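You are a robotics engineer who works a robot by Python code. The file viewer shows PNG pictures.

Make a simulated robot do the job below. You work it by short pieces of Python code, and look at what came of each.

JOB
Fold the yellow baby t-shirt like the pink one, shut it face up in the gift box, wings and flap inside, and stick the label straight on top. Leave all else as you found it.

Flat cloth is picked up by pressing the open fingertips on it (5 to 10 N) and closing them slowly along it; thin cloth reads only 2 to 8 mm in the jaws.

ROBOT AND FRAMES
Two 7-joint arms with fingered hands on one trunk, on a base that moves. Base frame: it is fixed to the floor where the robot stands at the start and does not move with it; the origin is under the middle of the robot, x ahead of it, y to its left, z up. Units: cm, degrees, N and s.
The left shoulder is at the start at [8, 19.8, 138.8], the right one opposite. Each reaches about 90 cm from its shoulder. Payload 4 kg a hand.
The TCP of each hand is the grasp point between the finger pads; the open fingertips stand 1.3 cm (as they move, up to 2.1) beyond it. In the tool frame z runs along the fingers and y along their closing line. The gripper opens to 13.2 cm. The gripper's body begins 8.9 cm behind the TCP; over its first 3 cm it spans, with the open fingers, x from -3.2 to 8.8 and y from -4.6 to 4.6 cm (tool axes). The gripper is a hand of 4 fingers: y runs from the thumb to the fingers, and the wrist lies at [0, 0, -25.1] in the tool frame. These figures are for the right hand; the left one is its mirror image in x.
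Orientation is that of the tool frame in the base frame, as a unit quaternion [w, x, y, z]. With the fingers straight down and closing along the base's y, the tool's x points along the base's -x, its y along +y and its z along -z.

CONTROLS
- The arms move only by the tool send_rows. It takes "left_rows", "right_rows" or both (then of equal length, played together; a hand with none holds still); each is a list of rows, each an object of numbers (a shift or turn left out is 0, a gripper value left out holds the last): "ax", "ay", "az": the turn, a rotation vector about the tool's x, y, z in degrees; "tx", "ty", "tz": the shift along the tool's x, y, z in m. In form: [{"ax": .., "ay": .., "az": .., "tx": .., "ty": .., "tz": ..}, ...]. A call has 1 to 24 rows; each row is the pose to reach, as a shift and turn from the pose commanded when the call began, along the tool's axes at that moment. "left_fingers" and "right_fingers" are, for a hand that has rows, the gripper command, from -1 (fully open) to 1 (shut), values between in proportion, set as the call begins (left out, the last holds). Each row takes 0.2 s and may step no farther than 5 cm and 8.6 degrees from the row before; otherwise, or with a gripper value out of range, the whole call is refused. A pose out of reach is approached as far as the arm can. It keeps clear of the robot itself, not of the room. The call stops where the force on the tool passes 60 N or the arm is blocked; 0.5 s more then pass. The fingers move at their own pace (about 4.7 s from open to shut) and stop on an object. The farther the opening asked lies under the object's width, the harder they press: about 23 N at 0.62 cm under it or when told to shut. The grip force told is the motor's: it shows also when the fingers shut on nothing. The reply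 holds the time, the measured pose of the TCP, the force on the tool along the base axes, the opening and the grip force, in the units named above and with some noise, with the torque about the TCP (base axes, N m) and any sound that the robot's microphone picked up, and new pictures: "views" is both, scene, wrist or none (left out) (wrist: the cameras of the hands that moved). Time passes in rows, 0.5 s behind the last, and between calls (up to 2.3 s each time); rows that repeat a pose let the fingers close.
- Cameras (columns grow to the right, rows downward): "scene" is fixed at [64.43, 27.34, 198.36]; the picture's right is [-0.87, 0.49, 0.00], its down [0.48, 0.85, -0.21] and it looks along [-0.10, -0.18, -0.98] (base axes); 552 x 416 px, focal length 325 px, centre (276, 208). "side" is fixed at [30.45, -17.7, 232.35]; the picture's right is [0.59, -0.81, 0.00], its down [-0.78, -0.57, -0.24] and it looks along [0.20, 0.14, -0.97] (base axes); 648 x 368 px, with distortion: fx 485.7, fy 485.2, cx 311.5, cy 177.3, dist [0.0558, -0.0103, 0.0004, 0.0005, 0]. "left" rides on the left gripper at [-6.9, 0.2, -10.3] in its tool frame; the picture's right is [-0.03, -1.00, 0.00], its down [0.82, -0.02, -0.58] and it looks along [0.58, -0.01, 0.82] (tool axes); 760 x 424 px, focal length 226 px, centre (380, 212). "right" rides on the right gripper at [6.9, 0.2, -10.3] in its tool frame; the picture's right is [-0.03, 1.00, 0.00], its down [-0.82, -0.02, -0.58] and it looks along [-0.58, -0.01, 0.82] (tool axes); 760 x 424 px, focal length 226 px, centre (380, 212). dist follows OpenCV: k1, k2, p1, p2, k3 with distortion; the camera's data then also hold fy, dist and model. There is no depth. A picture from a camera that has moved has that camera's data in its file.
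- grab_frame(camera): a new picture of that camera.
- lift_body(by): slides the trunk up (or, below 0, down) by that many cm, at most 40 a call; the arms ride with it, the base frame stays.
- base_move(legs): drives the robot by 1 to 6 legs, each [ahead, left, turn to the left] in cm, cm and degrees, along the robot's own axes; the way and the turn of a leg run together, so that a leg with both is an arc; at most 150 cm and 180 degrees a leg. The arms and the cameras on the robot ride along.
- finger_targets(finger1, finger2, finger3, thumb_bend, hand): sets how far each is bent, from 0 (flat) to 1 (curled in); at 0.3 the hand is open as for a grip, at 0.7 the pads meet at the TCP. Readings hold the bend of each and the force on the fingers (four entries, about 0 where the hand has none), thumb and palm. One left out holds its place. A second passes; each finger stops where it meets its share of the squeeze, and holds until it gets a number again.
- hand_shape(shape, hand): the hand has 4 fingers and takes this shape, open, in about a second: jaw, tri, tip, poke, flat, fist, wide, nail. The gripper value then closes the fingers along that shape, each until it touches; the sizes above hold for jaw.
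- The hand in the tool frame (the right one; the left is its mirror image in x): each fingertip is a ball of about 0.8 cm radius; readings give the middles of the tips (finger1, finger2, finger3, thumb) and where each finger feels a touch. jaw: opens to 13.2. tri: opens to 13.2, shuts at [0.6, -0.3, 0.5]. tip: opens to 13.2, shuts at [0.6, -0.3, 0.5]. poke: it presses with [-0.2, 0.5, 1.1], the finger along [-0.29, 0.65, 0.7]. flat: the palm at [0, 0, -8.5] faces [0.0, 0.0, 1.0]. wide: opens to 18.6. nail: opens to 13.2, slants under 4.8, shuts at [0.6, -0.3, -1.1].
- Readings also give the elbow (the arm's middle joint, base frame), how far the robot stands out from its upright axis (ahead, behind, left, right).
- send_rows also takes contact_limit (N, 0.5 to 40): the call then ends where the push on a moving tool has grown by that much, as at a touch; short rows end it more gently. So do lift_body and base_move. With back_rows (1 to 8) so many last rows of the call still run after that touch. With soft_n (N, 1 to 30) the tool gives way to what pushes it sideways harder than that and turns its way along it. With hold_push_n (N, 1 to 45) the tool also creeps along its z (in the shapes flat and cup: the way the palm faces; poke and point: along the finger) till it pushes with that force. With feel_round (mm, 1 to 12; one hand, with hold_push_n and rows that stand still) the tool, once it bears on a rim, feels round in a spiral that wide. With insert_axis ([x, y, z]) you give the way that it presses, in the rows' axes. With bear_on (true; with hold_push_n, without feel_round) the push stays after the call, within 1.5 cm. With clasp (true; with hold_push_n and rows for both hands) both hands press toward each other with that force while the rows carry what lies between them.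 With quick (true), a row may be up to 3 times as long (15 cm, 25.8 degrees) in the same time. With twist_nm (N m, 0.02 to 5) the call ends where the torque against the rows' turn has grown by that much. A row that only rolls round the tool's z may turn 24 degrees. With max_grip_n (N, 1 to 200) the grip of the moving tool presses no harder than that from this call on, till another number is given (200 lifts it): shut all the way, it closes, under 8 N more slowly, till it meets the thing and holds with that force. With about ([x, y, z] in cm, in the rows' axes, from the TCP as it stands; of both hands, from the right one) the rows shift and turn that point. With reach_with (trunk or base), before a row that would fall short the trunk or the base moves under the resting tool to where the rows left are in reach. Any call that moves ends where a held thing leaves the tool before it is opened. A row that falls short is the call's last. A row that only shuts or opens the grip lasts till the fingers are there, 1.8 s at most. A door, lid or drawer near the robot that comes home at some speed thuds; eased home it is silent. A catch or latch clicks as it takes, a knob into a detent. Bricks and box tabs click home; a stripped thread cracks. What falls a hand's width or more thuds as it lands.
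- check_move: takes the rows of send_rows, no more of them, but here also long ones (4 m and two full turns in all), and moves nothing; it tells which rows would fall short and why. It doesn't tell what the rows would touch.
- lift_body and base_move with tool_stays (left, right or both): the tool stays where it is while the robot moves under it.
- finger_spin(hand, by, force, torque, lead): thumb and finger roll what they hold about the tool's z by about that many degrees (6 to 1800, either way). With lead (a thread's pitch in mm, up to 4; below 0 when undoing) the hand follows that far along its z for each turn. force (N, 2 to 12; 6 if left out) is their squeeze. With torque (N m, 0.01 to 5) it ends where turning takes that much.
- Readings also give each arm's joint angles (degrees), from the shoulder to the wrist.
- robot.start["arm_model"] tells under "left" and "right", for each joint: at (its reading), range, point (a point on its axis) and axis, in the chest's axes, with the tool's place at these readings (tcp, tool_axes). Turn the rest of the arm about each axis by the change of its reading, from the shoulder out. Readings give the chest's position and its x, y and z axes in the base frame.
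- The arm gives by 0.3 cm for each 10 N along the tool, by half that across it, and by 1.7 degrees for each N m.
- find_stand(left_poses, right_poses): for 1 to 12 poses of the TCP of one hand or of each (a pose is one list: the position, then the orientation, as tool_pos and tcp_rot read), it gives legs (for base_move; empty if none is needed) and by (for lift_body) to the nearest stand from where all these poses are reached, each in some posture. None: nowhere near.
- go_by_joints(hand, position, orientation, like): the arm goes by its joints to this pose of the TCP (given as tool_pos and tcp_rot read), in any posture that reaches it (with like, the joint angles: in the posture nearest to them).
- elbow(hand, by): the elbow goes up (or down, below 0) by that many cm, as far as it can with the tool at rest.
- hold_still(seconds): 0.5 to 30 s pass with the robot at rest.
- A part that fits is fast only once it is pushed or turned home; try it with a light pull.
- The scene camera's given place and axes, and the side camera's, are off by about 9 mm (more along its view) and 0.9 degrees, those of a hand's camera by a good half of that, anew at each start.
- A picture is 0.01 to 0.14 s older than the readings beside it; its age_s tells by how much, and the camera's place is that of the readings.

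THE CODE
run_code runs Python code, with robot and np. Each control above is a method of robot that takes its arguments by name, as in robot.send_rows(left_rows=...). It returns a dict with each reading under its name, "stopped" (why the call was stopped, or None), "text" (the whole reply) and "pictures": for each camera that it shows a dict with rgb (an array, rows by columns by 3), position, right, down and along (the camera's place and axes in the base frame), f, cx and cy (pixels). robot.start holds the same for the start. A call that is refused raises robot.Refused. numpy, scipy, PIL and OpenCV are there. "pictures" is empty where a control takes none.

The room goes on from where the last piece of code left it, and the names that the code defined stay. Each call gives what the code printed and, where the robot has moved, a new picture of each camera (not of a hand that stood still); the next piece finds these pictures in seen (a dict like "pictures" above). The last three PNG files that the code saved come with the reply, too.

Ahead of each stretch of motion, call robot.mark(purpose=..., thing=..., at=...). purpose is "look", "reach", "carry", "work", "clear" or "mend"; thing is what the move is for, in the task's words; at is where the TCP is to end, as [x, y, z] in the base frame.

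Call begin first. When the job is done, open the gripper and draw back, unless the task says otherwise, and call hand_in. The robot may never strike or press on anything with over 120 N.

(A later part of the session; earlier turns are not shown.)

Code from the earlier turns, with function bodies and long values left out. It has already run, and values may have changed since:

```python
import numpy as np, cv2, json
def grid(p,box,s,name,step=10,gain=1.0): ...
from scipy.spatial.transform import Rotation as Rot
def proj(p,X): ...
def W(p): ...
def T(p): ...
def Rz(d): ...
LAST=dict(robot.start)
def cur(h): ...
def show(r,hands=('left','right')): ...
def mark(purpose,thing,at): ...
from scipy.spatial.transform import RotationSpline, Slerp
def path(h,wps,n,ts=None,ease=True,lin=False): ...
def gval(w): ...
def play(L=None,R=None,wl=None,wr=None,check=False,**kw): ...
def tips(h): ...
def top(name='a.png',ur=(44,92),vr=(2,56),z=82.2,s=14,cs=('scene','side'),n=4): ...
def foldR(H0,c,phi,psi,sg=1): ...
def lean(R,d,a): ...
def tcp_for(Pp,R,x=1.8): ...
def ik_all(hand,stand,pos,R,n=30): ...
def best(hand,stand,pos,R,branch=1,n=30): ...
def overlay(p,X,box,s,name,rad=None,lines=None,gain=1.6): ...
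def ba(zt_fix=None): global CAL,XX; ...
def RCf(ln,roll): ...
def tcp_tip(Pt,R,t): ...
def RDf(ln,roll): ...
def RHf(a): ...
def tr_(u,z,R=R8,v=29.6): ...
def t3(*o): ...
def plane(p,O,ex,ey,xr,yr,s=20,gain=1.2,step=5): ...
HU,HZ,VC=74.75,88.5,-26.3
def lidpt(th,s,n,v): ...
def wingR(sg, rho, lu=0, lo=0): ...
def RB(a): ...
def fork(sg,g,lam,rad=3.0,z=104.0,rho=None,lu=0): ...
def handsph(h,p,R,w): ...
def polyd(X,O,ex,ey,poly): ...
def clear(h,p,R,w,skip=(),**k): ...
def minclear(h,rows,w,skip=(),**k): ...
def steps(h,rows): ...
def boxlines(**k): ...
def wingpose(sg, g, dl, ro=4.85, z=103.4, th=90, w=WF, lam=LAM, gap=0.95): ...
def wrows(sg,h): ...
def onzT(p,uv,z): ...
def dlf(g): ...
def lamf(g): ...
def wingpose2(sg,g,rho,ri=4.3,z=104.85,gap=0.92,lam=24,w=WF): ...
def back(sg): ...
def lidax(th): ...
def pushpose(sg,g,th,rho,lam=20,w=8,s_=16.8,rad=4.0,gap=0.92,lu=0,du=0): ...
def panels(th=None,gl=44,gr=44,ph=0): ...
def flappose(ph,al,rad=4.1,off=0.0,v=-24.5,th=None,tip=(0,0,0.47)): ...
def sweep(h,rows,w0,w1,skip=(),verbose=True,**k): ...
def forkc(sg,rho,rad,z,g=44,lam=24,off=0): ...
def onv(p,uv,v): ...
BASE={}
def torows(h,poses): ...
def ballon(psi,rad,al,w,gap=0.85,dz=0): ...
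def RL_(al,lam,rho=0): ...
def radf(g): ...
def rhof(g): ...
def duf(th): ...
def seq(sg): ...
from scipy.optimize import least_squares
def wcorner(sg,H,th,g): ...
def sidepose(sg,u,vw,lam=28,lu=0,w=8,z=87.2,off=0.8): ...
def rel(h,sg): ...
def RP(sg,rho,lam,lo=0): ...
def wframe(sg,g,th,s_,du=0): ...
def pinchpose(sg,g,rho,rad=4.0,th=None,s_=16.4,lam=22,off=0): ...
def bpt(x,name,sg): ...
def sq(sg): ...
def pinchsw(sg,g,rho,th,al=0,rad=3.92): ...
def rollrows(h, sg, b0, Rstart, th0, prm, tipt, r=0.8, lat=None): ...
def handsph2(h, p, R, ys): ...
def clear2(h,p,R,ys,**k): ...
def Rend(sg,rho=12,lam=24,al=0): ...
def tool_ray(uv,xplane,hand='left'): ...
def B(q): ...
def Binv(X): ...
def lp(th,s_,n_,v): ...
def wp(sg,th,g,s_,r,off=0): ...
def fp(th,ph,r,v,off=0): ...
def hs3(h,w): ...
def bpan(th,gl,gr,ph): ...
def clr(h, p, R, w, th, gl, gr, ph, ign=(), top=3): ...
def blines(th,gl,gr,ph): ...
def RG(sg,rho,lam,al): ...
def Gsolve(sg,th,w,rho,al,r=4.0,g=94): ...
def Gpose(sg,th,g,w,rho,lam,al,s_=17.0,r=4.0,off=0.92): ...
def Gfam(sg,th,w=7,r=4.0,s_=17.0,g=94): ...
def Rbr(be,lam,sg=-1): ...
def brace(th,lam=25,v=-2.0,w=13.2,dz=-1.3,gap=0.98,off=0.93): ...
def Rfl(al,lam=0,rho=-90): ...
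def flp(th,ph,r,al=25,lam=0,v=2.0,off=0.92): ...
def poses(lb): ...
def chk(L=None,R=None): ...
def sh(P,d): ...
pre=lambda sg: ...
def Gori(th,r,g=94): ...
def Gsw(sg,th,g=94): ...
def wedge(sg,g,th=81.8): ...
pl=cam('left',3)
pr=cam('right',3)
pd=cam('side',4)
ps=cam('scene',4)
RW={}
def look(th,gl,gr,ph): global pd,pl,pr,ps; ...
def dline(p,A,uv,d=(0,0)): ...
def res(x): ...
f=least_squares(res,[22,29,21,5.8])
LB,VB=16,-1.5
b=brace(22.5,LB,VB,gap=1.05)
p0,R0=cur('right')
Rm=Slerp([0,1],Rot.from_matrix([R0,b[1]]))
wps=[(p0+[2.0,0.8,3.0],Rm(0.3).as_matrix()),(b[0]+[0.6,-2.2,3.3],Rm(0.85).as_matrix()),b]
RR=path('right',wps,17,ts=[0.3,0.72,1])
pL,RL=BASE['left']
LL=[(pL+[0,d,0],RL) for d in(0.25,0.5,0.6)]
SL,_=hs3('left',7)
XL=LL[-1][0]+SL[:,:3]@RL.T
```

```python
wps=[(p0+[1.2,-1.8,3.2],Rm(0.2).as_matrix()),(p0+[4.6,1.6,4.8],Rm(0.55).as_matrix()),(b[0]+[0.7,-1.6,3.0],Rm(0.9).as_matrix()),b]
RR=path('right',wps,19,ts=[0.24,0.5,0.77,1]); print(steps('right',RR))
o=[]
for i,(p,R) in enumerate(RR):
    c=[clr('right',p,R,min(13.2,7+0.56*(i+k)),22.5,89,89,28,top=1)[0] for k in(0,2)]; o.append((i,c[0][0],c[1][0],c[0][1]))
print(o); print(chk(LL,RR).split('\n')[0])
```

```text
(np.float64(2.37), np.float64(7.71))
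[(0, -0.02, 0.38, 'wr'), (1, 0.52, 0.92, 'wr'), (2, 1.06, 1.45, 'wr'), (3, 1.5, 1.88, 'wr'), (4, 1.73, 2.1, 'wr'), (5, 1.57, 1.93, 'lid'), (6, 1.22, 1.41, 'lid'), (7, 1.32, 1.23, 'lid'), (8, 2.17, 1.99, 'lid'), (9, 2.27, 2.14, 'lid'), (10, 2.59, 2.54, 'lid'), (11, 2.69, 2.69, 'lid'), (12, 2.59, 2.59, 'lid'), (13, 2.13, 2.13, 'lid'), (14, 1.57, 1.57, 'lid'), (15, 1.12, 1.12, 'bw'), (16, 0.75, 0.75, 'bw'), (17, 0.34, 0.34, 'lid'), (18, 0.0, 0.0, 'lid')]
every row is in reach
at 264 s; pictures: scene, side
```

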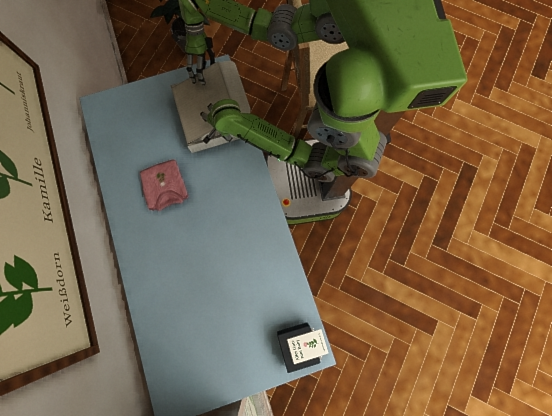

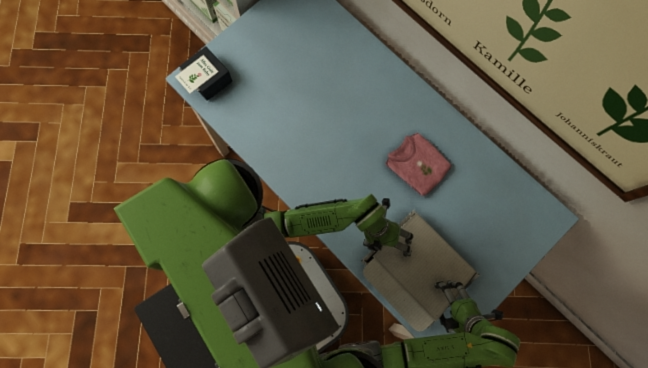

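```python
mark('reach','back wall and lid of the gift box, to steady them',b[0])
r=play(LL,RR,wr=13.2)
BASE['left']=LL[-1]; BASE['right']=RR[-1]
look(22.5,89,89,28)
```

```text
t 267.9 stopped None
left pos [ 60.64 -15.82  93.17] z [ 0.14 -0.42 -0.9 ] y [-0.5   0.75 -0.43] F [0.52 0.5  2.2 ] w 7.0 gf 0.0 ff [0.0, 0.0, 0.3, 0.0, 0.1, 0.1] q [-28 -32  46  98 159 109 -52]
right pos [ 68.75 -26.67  91.64] z [-0.47  0.28 -0.84] y [-0.87  0.01  0.49] F [ 3.18 -0.75  1.3 ] w 13.12 gf 0.0 ff [0.3, 0.0, 0.0, 0.0, 0.0, 0.1] q [ -2  21  47  17 128 155 -66]
left [[-13.75, 14.92, 2.16], [-16.81, 12.87, 2.67], [-12.36, 6.56, 6.27], [-9.31, 8.43, 5.86]]
right [[-11.82, -1.47, 5.92], [-11.34, 2.05, 6.85], [1.59, 2.0, -0.56], [1.15, -1.35, -1.45]]
at 268 s; pictures: scene, right, left, side, a.png, b.png
```

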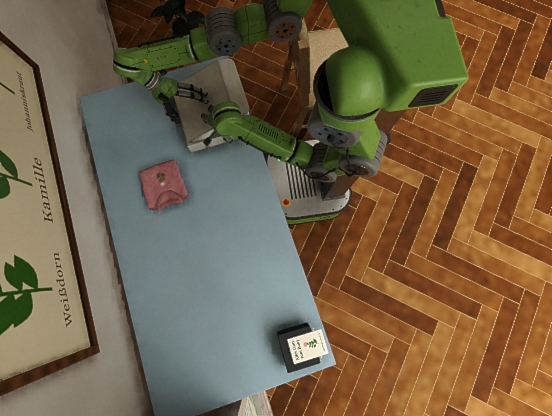

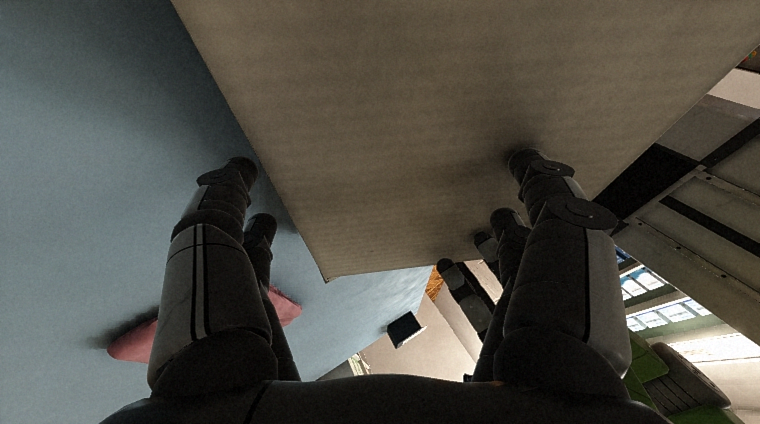

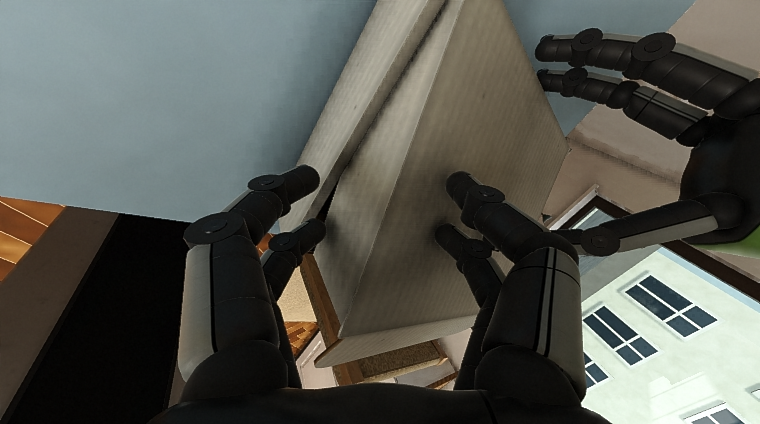

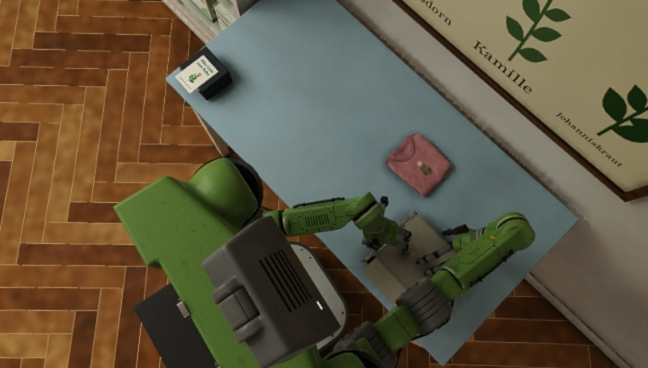

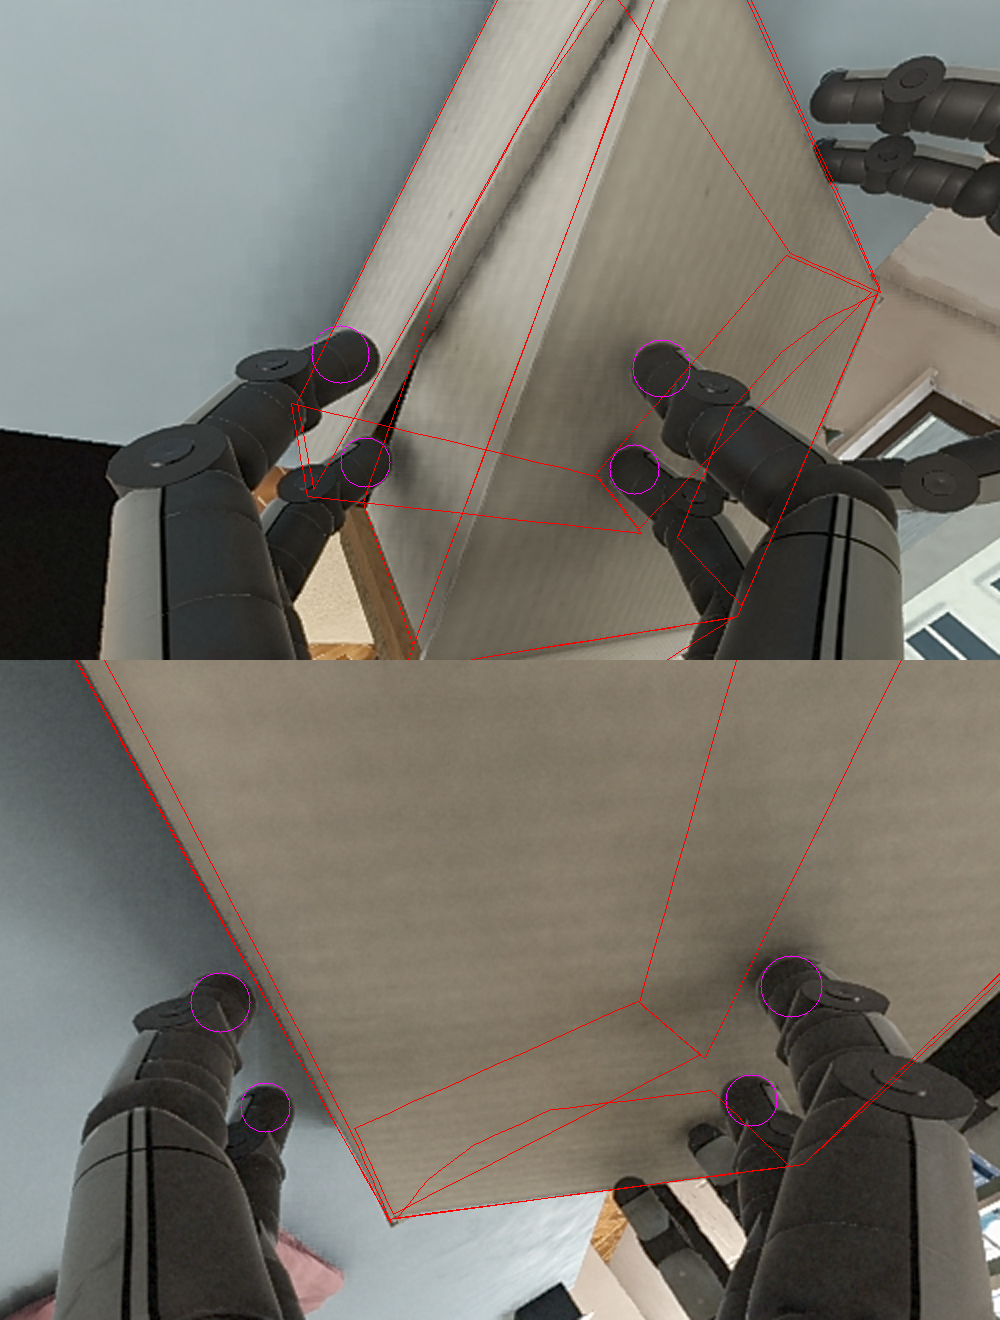

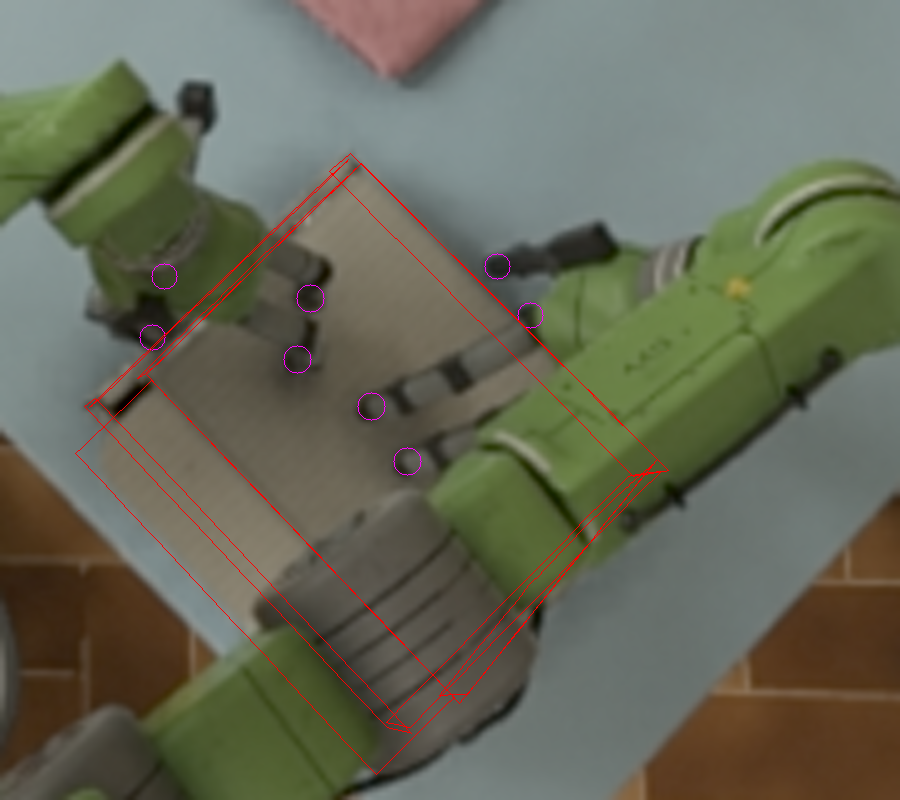

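```python
FL=5.55; LAM=25; TF=(-1.8,0.85,0.5); VF=1.3; TH0=22.8
def fball(th,ph,du=0):
    s,n=lidax(th)
    if ph<=90: q=fp(th,ph,FL,VF)+0.92*s+np.interp(ph,[50,90],[0.45,-0.5])*n
    else: q=fp(th,ph,np.interp(ph,[90,105],[5.05,4.75]),VF,0.92)
    return q+[du,0,0]
RF=Rfl(24,LAM)
def fpose(q): return tcp_tip(B(q),RF,TF),RF
_bp=bpan
def bpan(th,gl,gr,ph):
    P=_bp(th,gl,gr,ph); a=P['flap']; P['flap']=(a[0],a[1],a[2],[(0,-11.3),(FL,-11.3),(FL,11.3),(0,11.3)],0.12); return P
for ph in(28,40,55,70,80,90,98,105):
    q=fball(TH0,ph); p,R=fpose(q); print(ph,q,clr('left',p,R,0.1,TH0,89,89,ph))
e=fpose(fball(TH0,28)+0.5*lidax(TH0)[0]+[0,0,0.3]); p0,R0=cur('left'); Rm=Slerp([0,1],Rot.from_matrix([R0,RF]))
wps=[(p0+[-1.0,1.2,3.4],Rm(0.2).as_matrix()),(p0+[-7.5,-1.6,7.2],Rm(0.6).as_matrix()),(e[0]+[-0.3,1.8,2.8],Rm(0.92).as_matrix()),e]
LL=path('left',wps,17,ts=[0.22,0.52,0.8,1]); print(steps('left',LL),e[0])
SR,_=hs3('right',13.2); pR,RRr=cur('right'); XR=pR+SR[:,:3]@RRr.T; o=[]
for i,(p,R) in enumerate(LL):
    c=[clr('left',p,R,float(np.clip(7-0.56*(i+k),0.1,7)),TH0,89,89,28,top=1)[0] for k in(0,2.5)]; S,_=hs3('left',7); X=p+S[:,:3]@R.T
    o.append((i,c[0][0],c[1][0],c[0][1],round(float((np.linalg.norm(X[:,None]-XR[None],axis=2)-S[:,3][:,None]-SR[:,3][None]).min()),1)))
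print(o); print(chk(LL[1::2]+[e]+[fpose(fball(TH0,ph,0.5)) for ph in(40,70,90,105)]).split('\n')[0])
```

```text
28 [-25.91   1.3    7.58] [(0.11, 'flap', 'oFtip'), (5.65, 'lid', 'oFtip'), (8.09, 'fw', 'oFtip')]
40 [-25.68   1.3    6.44] [(0.11, 'flap', 'oFtip'), (5.62, 'lid', 'oFtip'), (7.01, 'fw', 'oFtip')]
55 [-25.03   1.3    5.23] [(0.07, 'flap', 'oFtip'), (5.26, 'lid', 'oFd'), (5.64, 'fw', 'oFtip')]
70 [-23.97   1.3    4.45] [(0.02, 'flap', 'oFtip'), (4.41, 'fw', 'oFtip'), (4.55, 'lid', 'oFm')]
80 [-23.11   1.3    4.07] [(0.05, 'flap', 'oFtip'), (3.68, 'fw', 'oFtip'), (3.89, 'lid', 'oFm')]
90 [-22.16   1.3    3.84] [(0.02, 'flap', 'oFtip'), (3.09, 'lid', 'oFm'), (3.16, 'fw', 'oFtip')]
98 [-21.5    1.3    3.65] [(0.02, 'flap', 'oFtip'), (2.56, 'lid', 'oFm'), (2.88, 'fw', 'oFtip')]
105 [-20.92   1.3    3.56] [(0.01, 'flap', 'oFtip'), (2.1, 'lid', 'oFm'), (2.77, 'fw', 'iFtip')]
(np.float64(3.08), np.float64(4.57)) [ 45.29 -25.78  96.58]
[(0, 0.48, 0.07, 'lid', 3.4), (1, 0.78, 0.25, 'wl', 3.7), (2, 0.99, 0.45, 'wl', 4.2), (3, 1.12, 0.57, 'wl', 4.9), (4, 1.09, 0.52, 'wl', 5.6), (5, 0.78, 0.33, 'lid', 6.3), (6, 0.31, 0.21, 'lid', 6.7), (7, 0.79, 1.06, 'flap', 7.5), (8, 1.49, 1.79, 'flap', 9.0), (9, 1.88, 2.18, 'flap', 11.0), (10, 2.75, 2.97, 'flap', 13.2), (11, 2.69, 2.85, 'flap', 13.9), (12, 2.67, 2.71, 'flap', 14.3), (13, 2.32, 2.32, 'flap', 14.2), (14, 1.72, 1.72, 'flap', 13.9), (15, 1.12, 1.12, 'flap', 13.5), (16, 0.64, 0.64, 'flap', 13.1)]
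every row is in reach
at 268 s; pictures: scene, side
```

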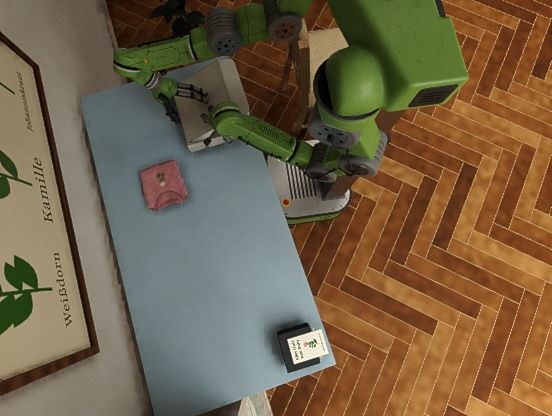

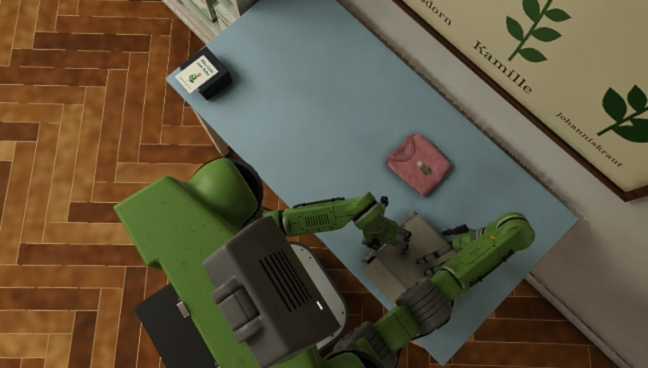

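```python
wps=[(p0+[-0.8,2.2,4.4],Rm(0.2).as_matrix()),(p0+[-7.8,-1.2,8.0],Rm(0.6).as_matrix()),(e[0]+[-0.3,1.8,2.8],Rm(0.92).as_matrix()),e]
LL=path('left',wps,17,ts=[0.17,0.48,0.79,1]); print(steps('left',LL))
o=[[clr('left',p,R,float(np.clip(7-0.56*(i+k),0.1,7)),TH0,89,89,28,top=1)[0][0] for k in(0,2.5)] for i,(p,R) in enumerate(LL)]; print(o)
c=chk(LL); print(c.split('\n')[0])
if min(min(x) for x in o)>0.25 and 'short' not in c:
    mark('reach','front flap of the gift box',e[0])
    r=play(LL,None,wl=0,max_grip_n=15); BASE['left']=LL[-1]
    look(TH0,89,89,28); print(LAST['left_fingertips'],LAST['right_finger forces'])
```

```text
(np.float64(2.88), np.float64(4.14))
[[0.86, 0.4], [1.51, 0.98], [2.07, 1.53], [2.38, 1.89], [2.41, 2.04], [2.02, 1.79], [1.87, 1.89], [2.02, 2.32], [2.31, 2.61], [2.55, 2.82], [2.95, 3.22], [2.76, 2.91], [2.6, 2.63], [2.17, 2.17], [1.6, 1.6], [1.06, 1.06], [0.64, 0.64]]
every row is in reach
t 271.9 stopped None
left pos [ 45.33 -25.8   96.62] z [ 0.36 -0.43 -0.83] y [ 0.18  0.9  -0.39] F [ 1.4  -1.58  1.6 ] w 0.0 gf 2.8 ff [0.0, 0.0, 0.1, 0.0, 0.0, 0.1] q [-77 -34  48 100 127 105 -46]
left [[-26.37, 1.09, 8.16], [-29.8, 1.09, 6.74], [-29.88, -0.12, 7.28], [-26.64, -0.06, 8.69]]
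right [[-11.83, -1.46, 5.95], [-11.35, 2.06, 6.88], [1.58, 2.01, -0.53], [1.14, -1.34, -1.42]]
[[-1.79, 0.65, 0.52], [1.92, 0.61, 0.44], [1.78, -0.71, 0.47], [-1.75, -0.65, 0.47]] [0.2, 0.0, 0.0, 0.0, 0.1, 0.0]
at 272 s; pictures: scene, left, side, a.png, b.png
```

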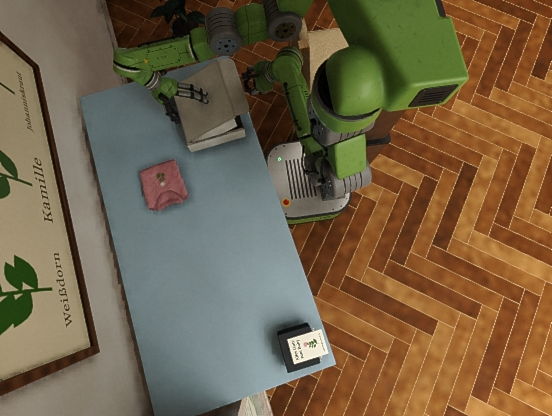

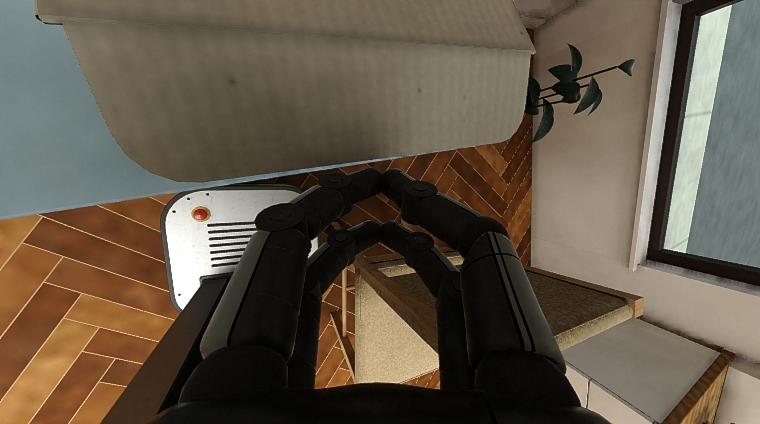

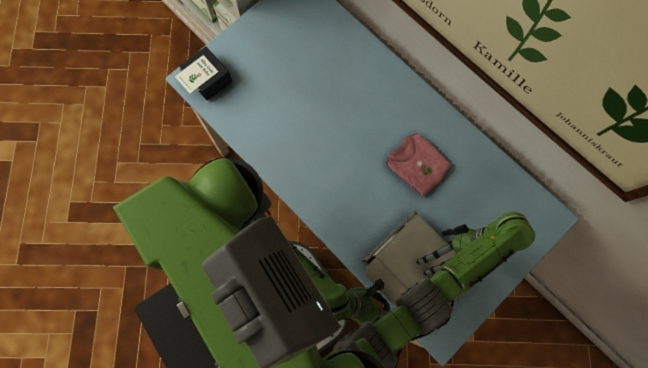

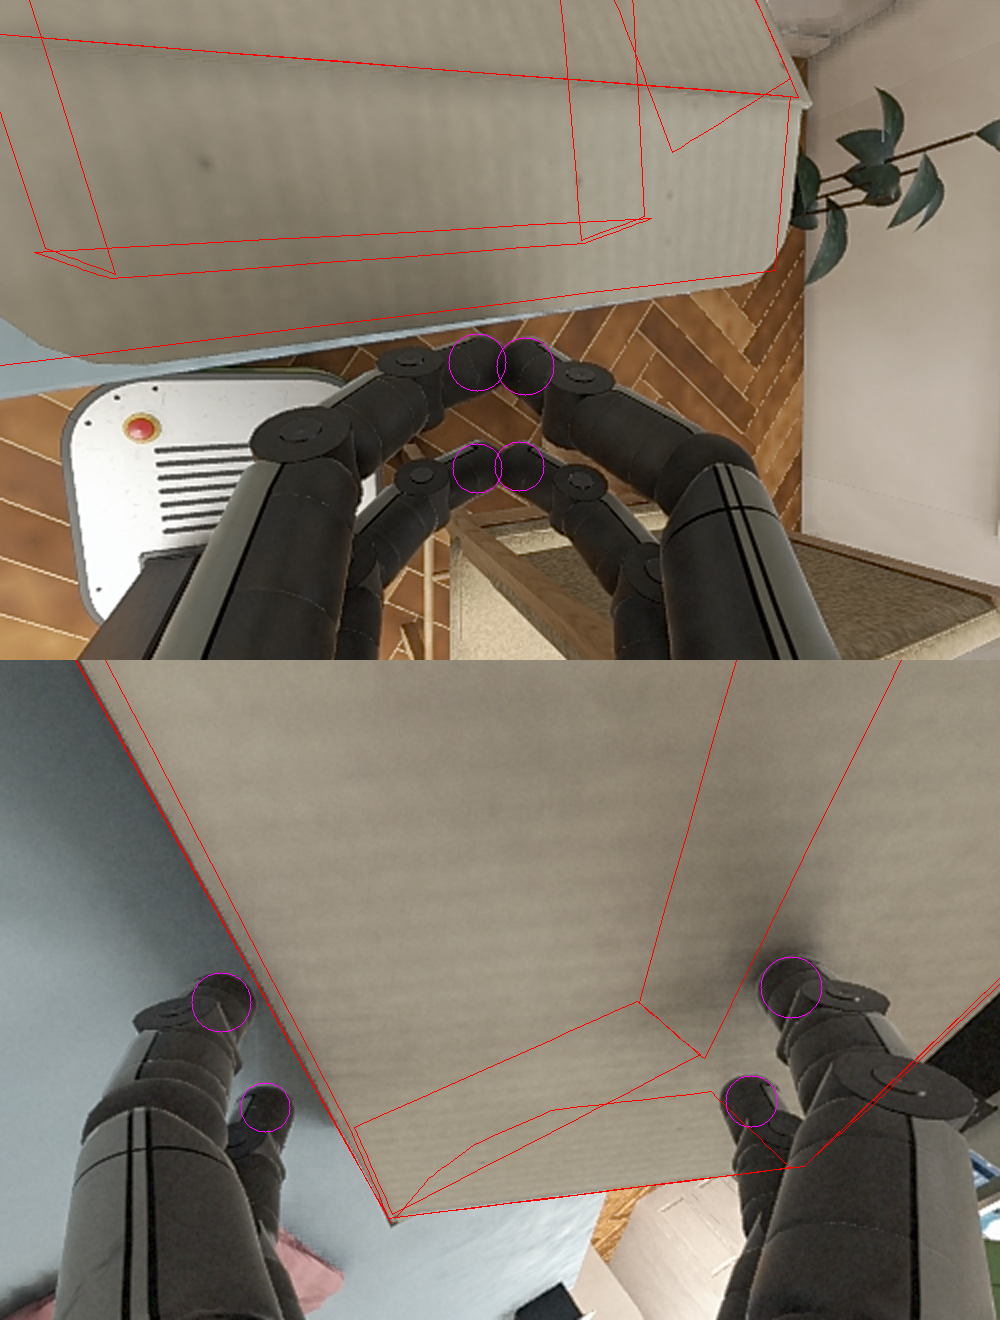

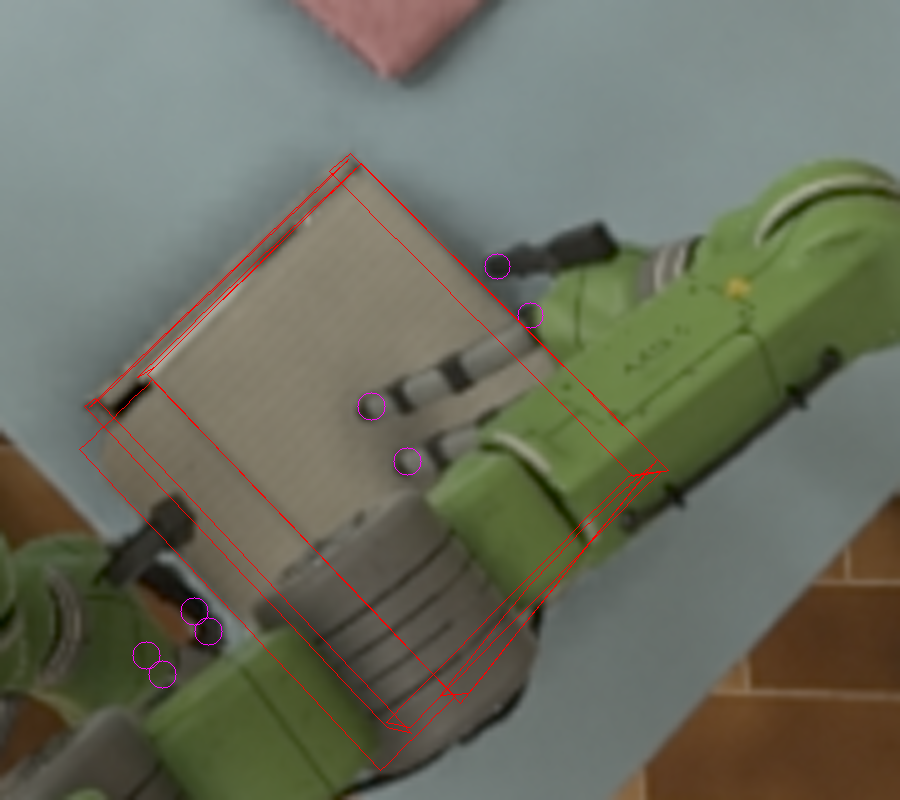

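```python
FL=5.7; TF=(-1.8,0.65,0.52)
phs=[28,33,40,48,57,66,75,84,92,99,104,107]
LL=[fpose(fball(TH0,ph,np.interp(ph,[28,50,107],[-0.1,0.15,0.45]))) for ph in phs]; print(steps('left',LL))
mark('work','front flap of the gift box',LL[-1][0])
r=play(LL,None,contact_limit=18); show(r,['right'])
if r['stopped'] is None: BASE['left']=LL[-1]
else: BASE.pop('left')
look(TH0,89,89,107)
```

```text
(np.float64(0.93), np.float64(0.14))
t 275.6 stopped stopped in row 11 (left hand): the force on the tool changed by as much as was asked; the commanded pose now lies on the row's line, as far along as the tool got
left pos [ 49.5  -25.56  91.98] z [ 0.37 -0.43 -0.83] y [ 0.18  0.9  -0.39] F [-3.72 -0.77  0.7 ] w 0.0 gf 15.4 ff [0.1, 0.0, 0.0, 0.0, 2.8, 0.0] q [-68 -32  41  98 136  92 -45]
t 275.6 stopped stopped in row 11 (left hand): the force on the tool changed by as much as was asked; the commanded pose now lies on the row's line, as far along as the tool got
right pos [ 69.38 -26.72  92.4 ] z [-0.49  0.27 -0.83] y [-0.86  0.01  0.51] F [6.49 0.66 2.7 ] w 13.18 gf 0.0 ff [4.1, 0.0, 0.0, 0.0, 2.8, 0.0] q [ -3  25  45  14 127 156 -67]
left [[-22.29, 1.31, 3.47], [-25.51, 1.3, 2.19], [-25.68, 0.36, 2.59], [-22.34, 0.48, 3.94]]
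right [[-11.28, -1.54, 6.89], [-10.63, 1.99, 7.75], [2.04, 2.05, 0.04], [1.25, -1.51, -0.77]]
at 276 s; pictures: scene, right, left, side, a.png, b.png
```

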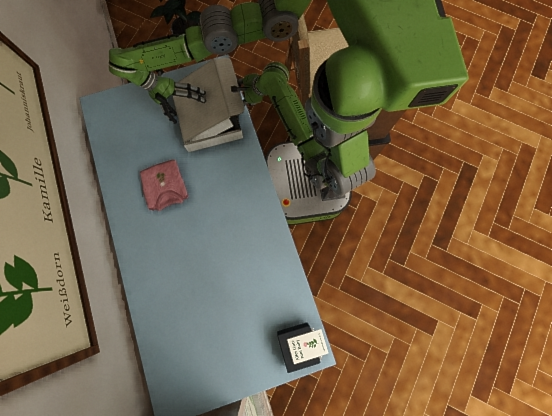

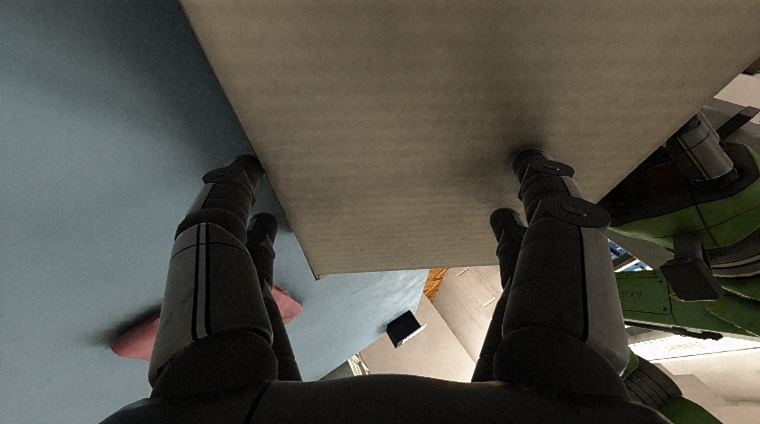

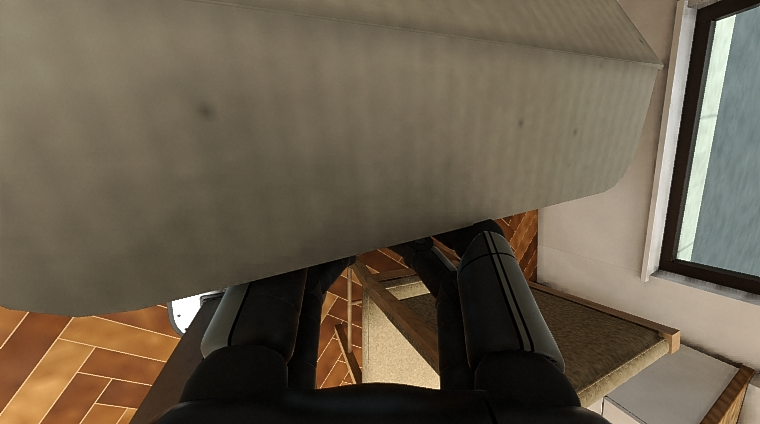

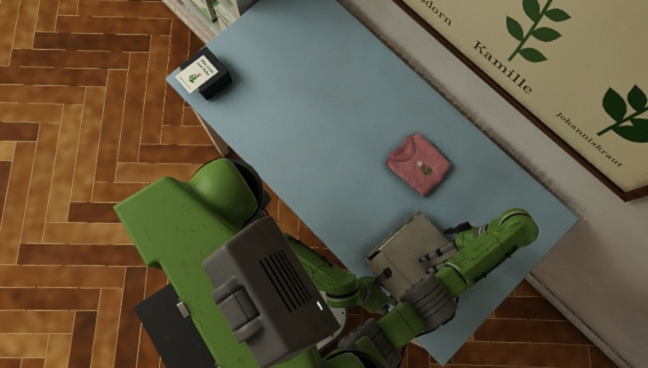

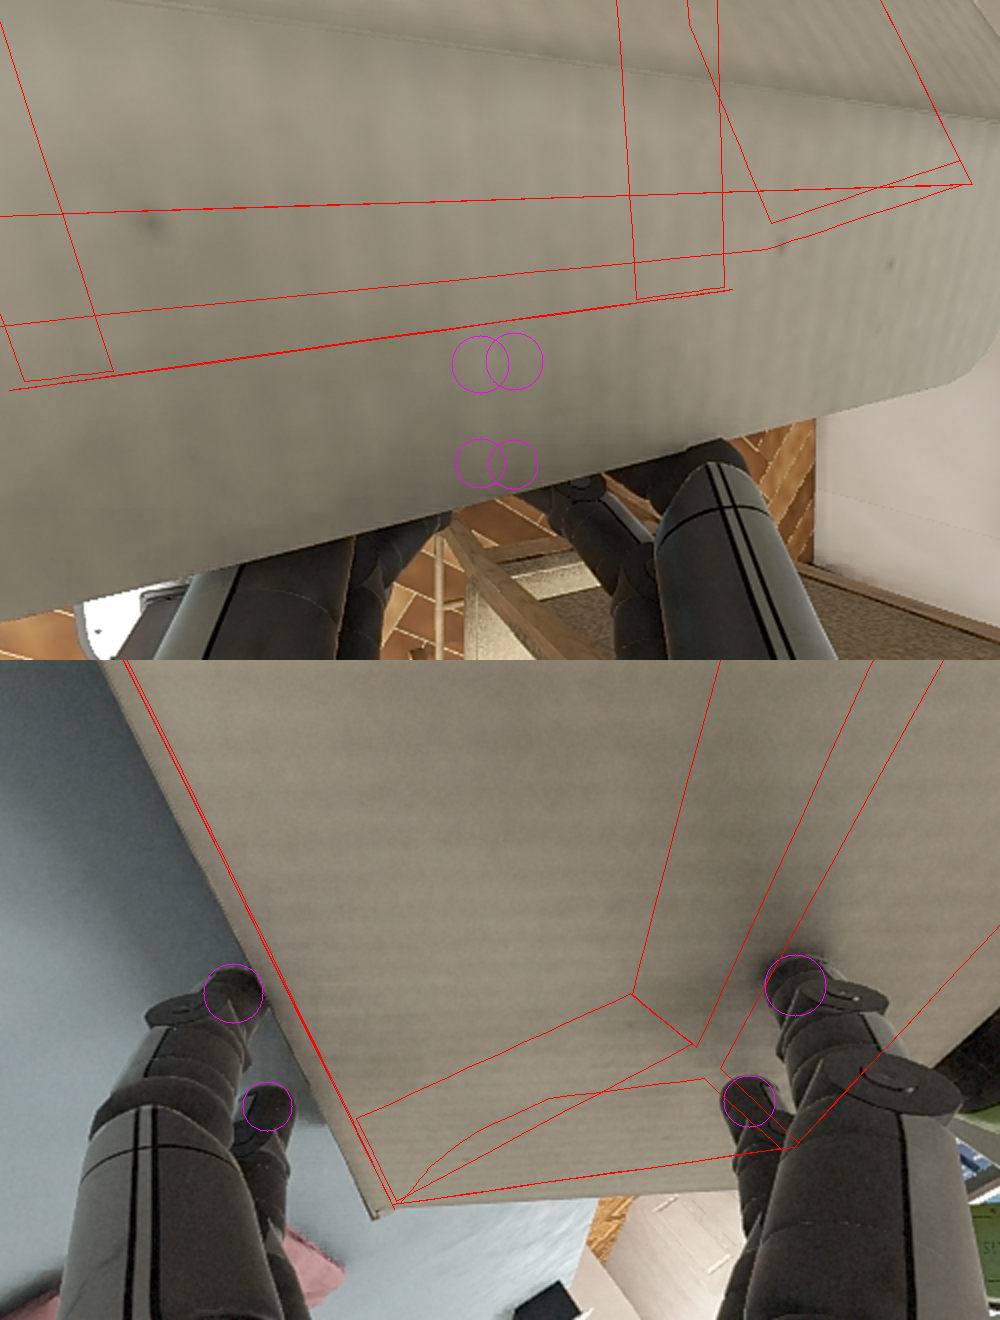

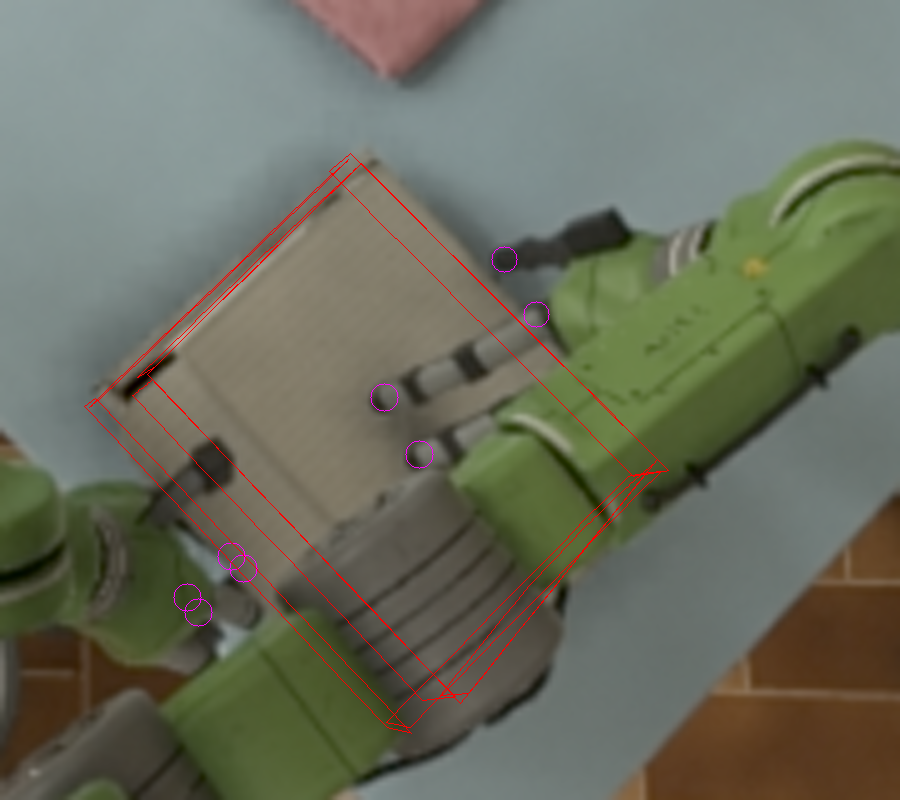

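```python
grid(ps,(160,45,260,160),8,'a.png',10,1.5); grid(pd,(355,200,470,310),8,'b.png',10,1.6); grid(pr,(170,0,520,300),3,'c.png',20,1.6)
print(r['text'][:900])
```

```text
time_s: 275.6
left_tool_pos: [44.19, -33.92, 91.98]
left_tcp_rot: [0.183, 0.135, 0.946, -0.231]
left_contact_force: [-3.8, -0.1, 0.7]
left_wrist_torque: [0.32, -0.09, 0.09]
left_gripper_width: 0.0
left_gripper_force: 15.4
left_shape: jaw
left_bend: [0.71, 0.71, 0.71, 0.7]
left_finger forces: [0.1, 0.0, 0.0, 0.0, 2.8, 0.0]
left_fingertips: [[-1.68, 0.58, 0.57], [1.78, 0.52, 0.44], [1.77, -0.52, 0.44], [-1.83, -0.36, 0.52]]
left_touch: [-, -, -, [-2.63, -3.68, -3.71]]
left_joint angles: [-68.5, -31.9, 41.3, 97.8, 136.2, 91.9, -45.3]
left_elbow: [36.3, 8.6, 107.2]
right_tool_pos: [63.55, -38.58, 92.4]
right_tcp_rot: [-0.066, -0.582, 0.758, 0.286]
right_contact_force: [6.5, -0.5, 2.7]
right_wrist_torque: [0.05, 0.64, 0.3]
right_gripper_width: 13.18
right_gripper_force: 0.0
right_shape: jaw
right_bend: [0.28, 0.3, 0.3, 0.3]
right_finger forces: [4.1, 0.0, 0.0, 0.0, 2.8, 0.0]
right_fingertips:
at 276 s; pictures: a.png, b.png, c.png
```

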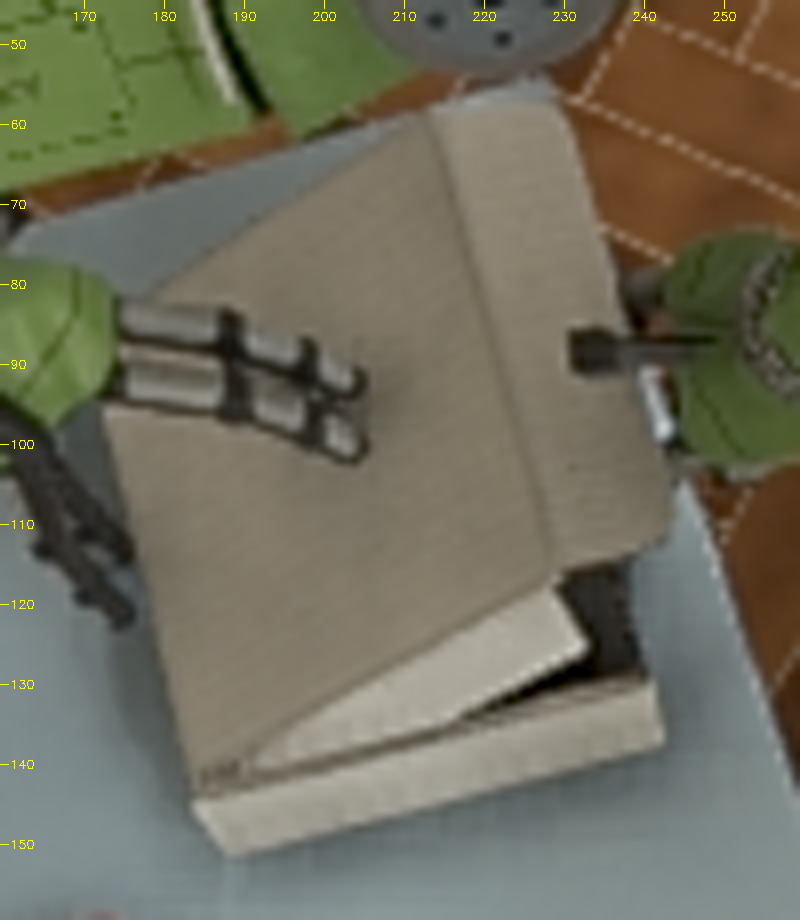

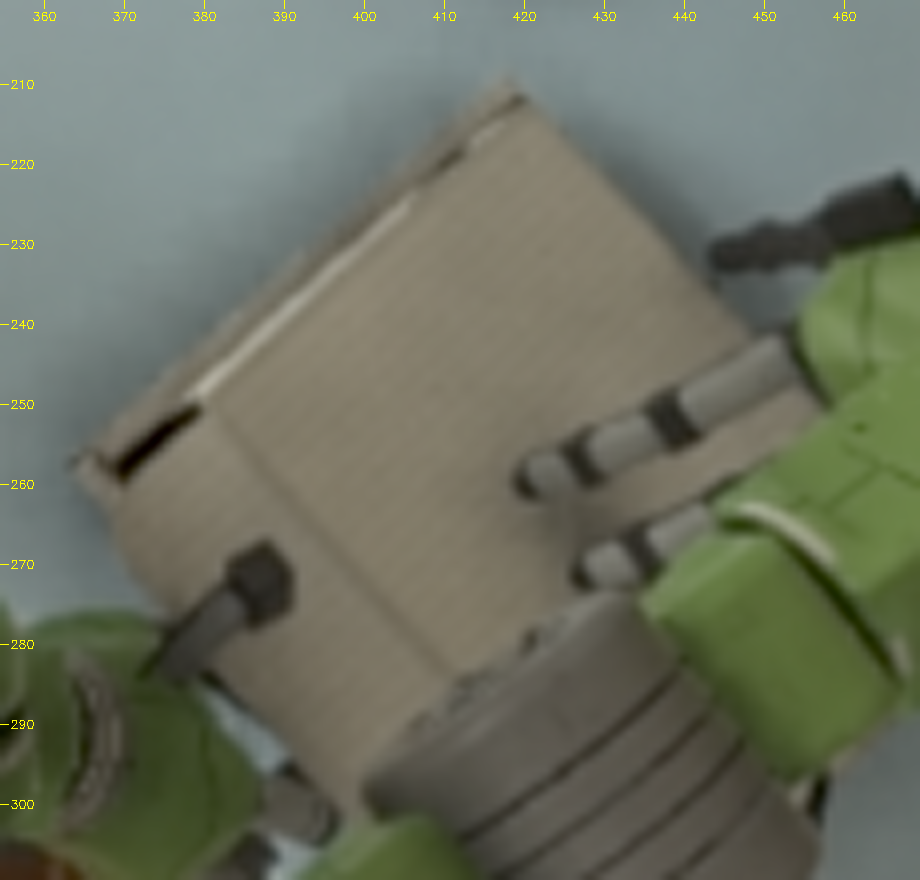

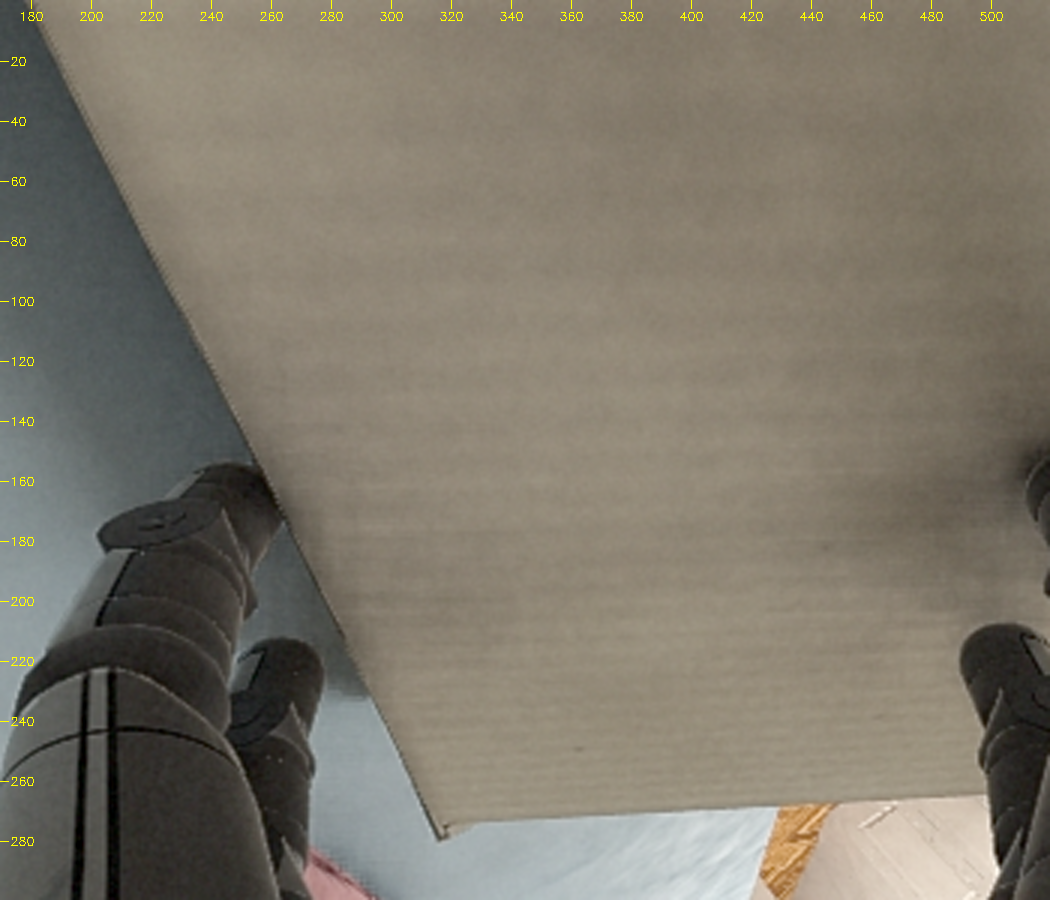

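```python
def Ry(a): return Rot.from_euler('y',a,degrees=True).as_matrix()
def BW(x,q):
    H,vc,yaw,pit=x[:4]; piv=np.array([0.15,0,-6.45]); q=(np.array(q,float)-piv)@Ry(pit).T+piv
    return W(np.array([H,vc,HZ])+q@Rz(yaw).T)
def dl2(p,X,uv,d=(0,0)):
    a,b=proj(p,X)-0.5+np.array(d); t=(b-a)/np.linalg.norm(b-a); return t[0]*(uv[1]-a[1])-t[1]*(uv[0]-a[0])
OS,OD=np.array([0.68,0.51]),np.array([-0.99,-0.47])
def res(x):
    th,ph=x[4:6]; o=[]
    for p,d,obs in((ps,OS,[((0.15,12.78,0),(183.5,144.5)),((-21.5,12.78,0),(241,129.5)),((0.15,12.78,-6.45),(188,151.5)),((-21.5,12.78,-6.45),(242.5,137)),(lp(th,21,0,11.72),(228.5,117)),(lp(th,21,0,-11.72),(212.5,58.5)),(wp(1,th,88.5,18.45,5.25),(233,126))]),
                   (pd,OD,[((0.15,12.78,0),(417,208)),((-21.5,12.78,0),(363.5,258)),(lp(th,21,0,11.72),(380,250))]),(pr,0,[((0.15,12.78,0),(316,279.5))])):
        for q,uv in obs: o+=list(proj(p,BW(x,q))[0]-0.5+d-uv)
    E=[fp(th,ph,5.7,4),fp(th,ph,5.7,-4)]; C=[lp(th,21,-0.12,0),lp(th,21,-0.12,-8)]
    o+=[dl2(ps,BW(x,E),uv,OS) for uv in((235,72),(242,105))]+[dl2(pd,BW(x,E),uv,OD) for uv in((380,283),(396,300))]
    o+=[0.3*dl2(pr,BW(x,[(0.1,-4,0.1),(0.1,8,0.1)]),uv) for uv in((181,0),(255,153))]
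    o+=[0.15*dl2(pl,BW(x,E),uv) for uv in((230,284),(540,208))]+[0.15*dl2(pl,BW(x,C),uv) for uv in((300,14),(600,55))]
    return np.array(o)
f=least_squares(res,[74,-27,-1,0,27,35]); print(f.x,f.fun.round(1))
p,R=cur('left'); print(Binv(p+R@np.array([-2.63,-3.68,-3.71])),Binv(T(BW(f.x,fp(f.x[4],f.x[5],5.7,0)))))
```

```text
[ 74.18 -27.73  -2.76  -0.47  27.54  30.69] [ 0.6  0.4  0.8  0.7  0.6  0.1  0.8  0.5  1.6 -0.1  1.4 -0.6 -0.2 -1.   0.9  0.7  0.7 -1.3 -1.7 -0.1 -0.6 -1.1  0.4 -2.  -0.2 -1.  -0.9 -0.4 -0.1  0.3  1.1  0.4]
[-23.74  -0.74   9.05] [-23.85   0.03   9.19]
at 276 s; pictures: none, as the robot has not moved
```

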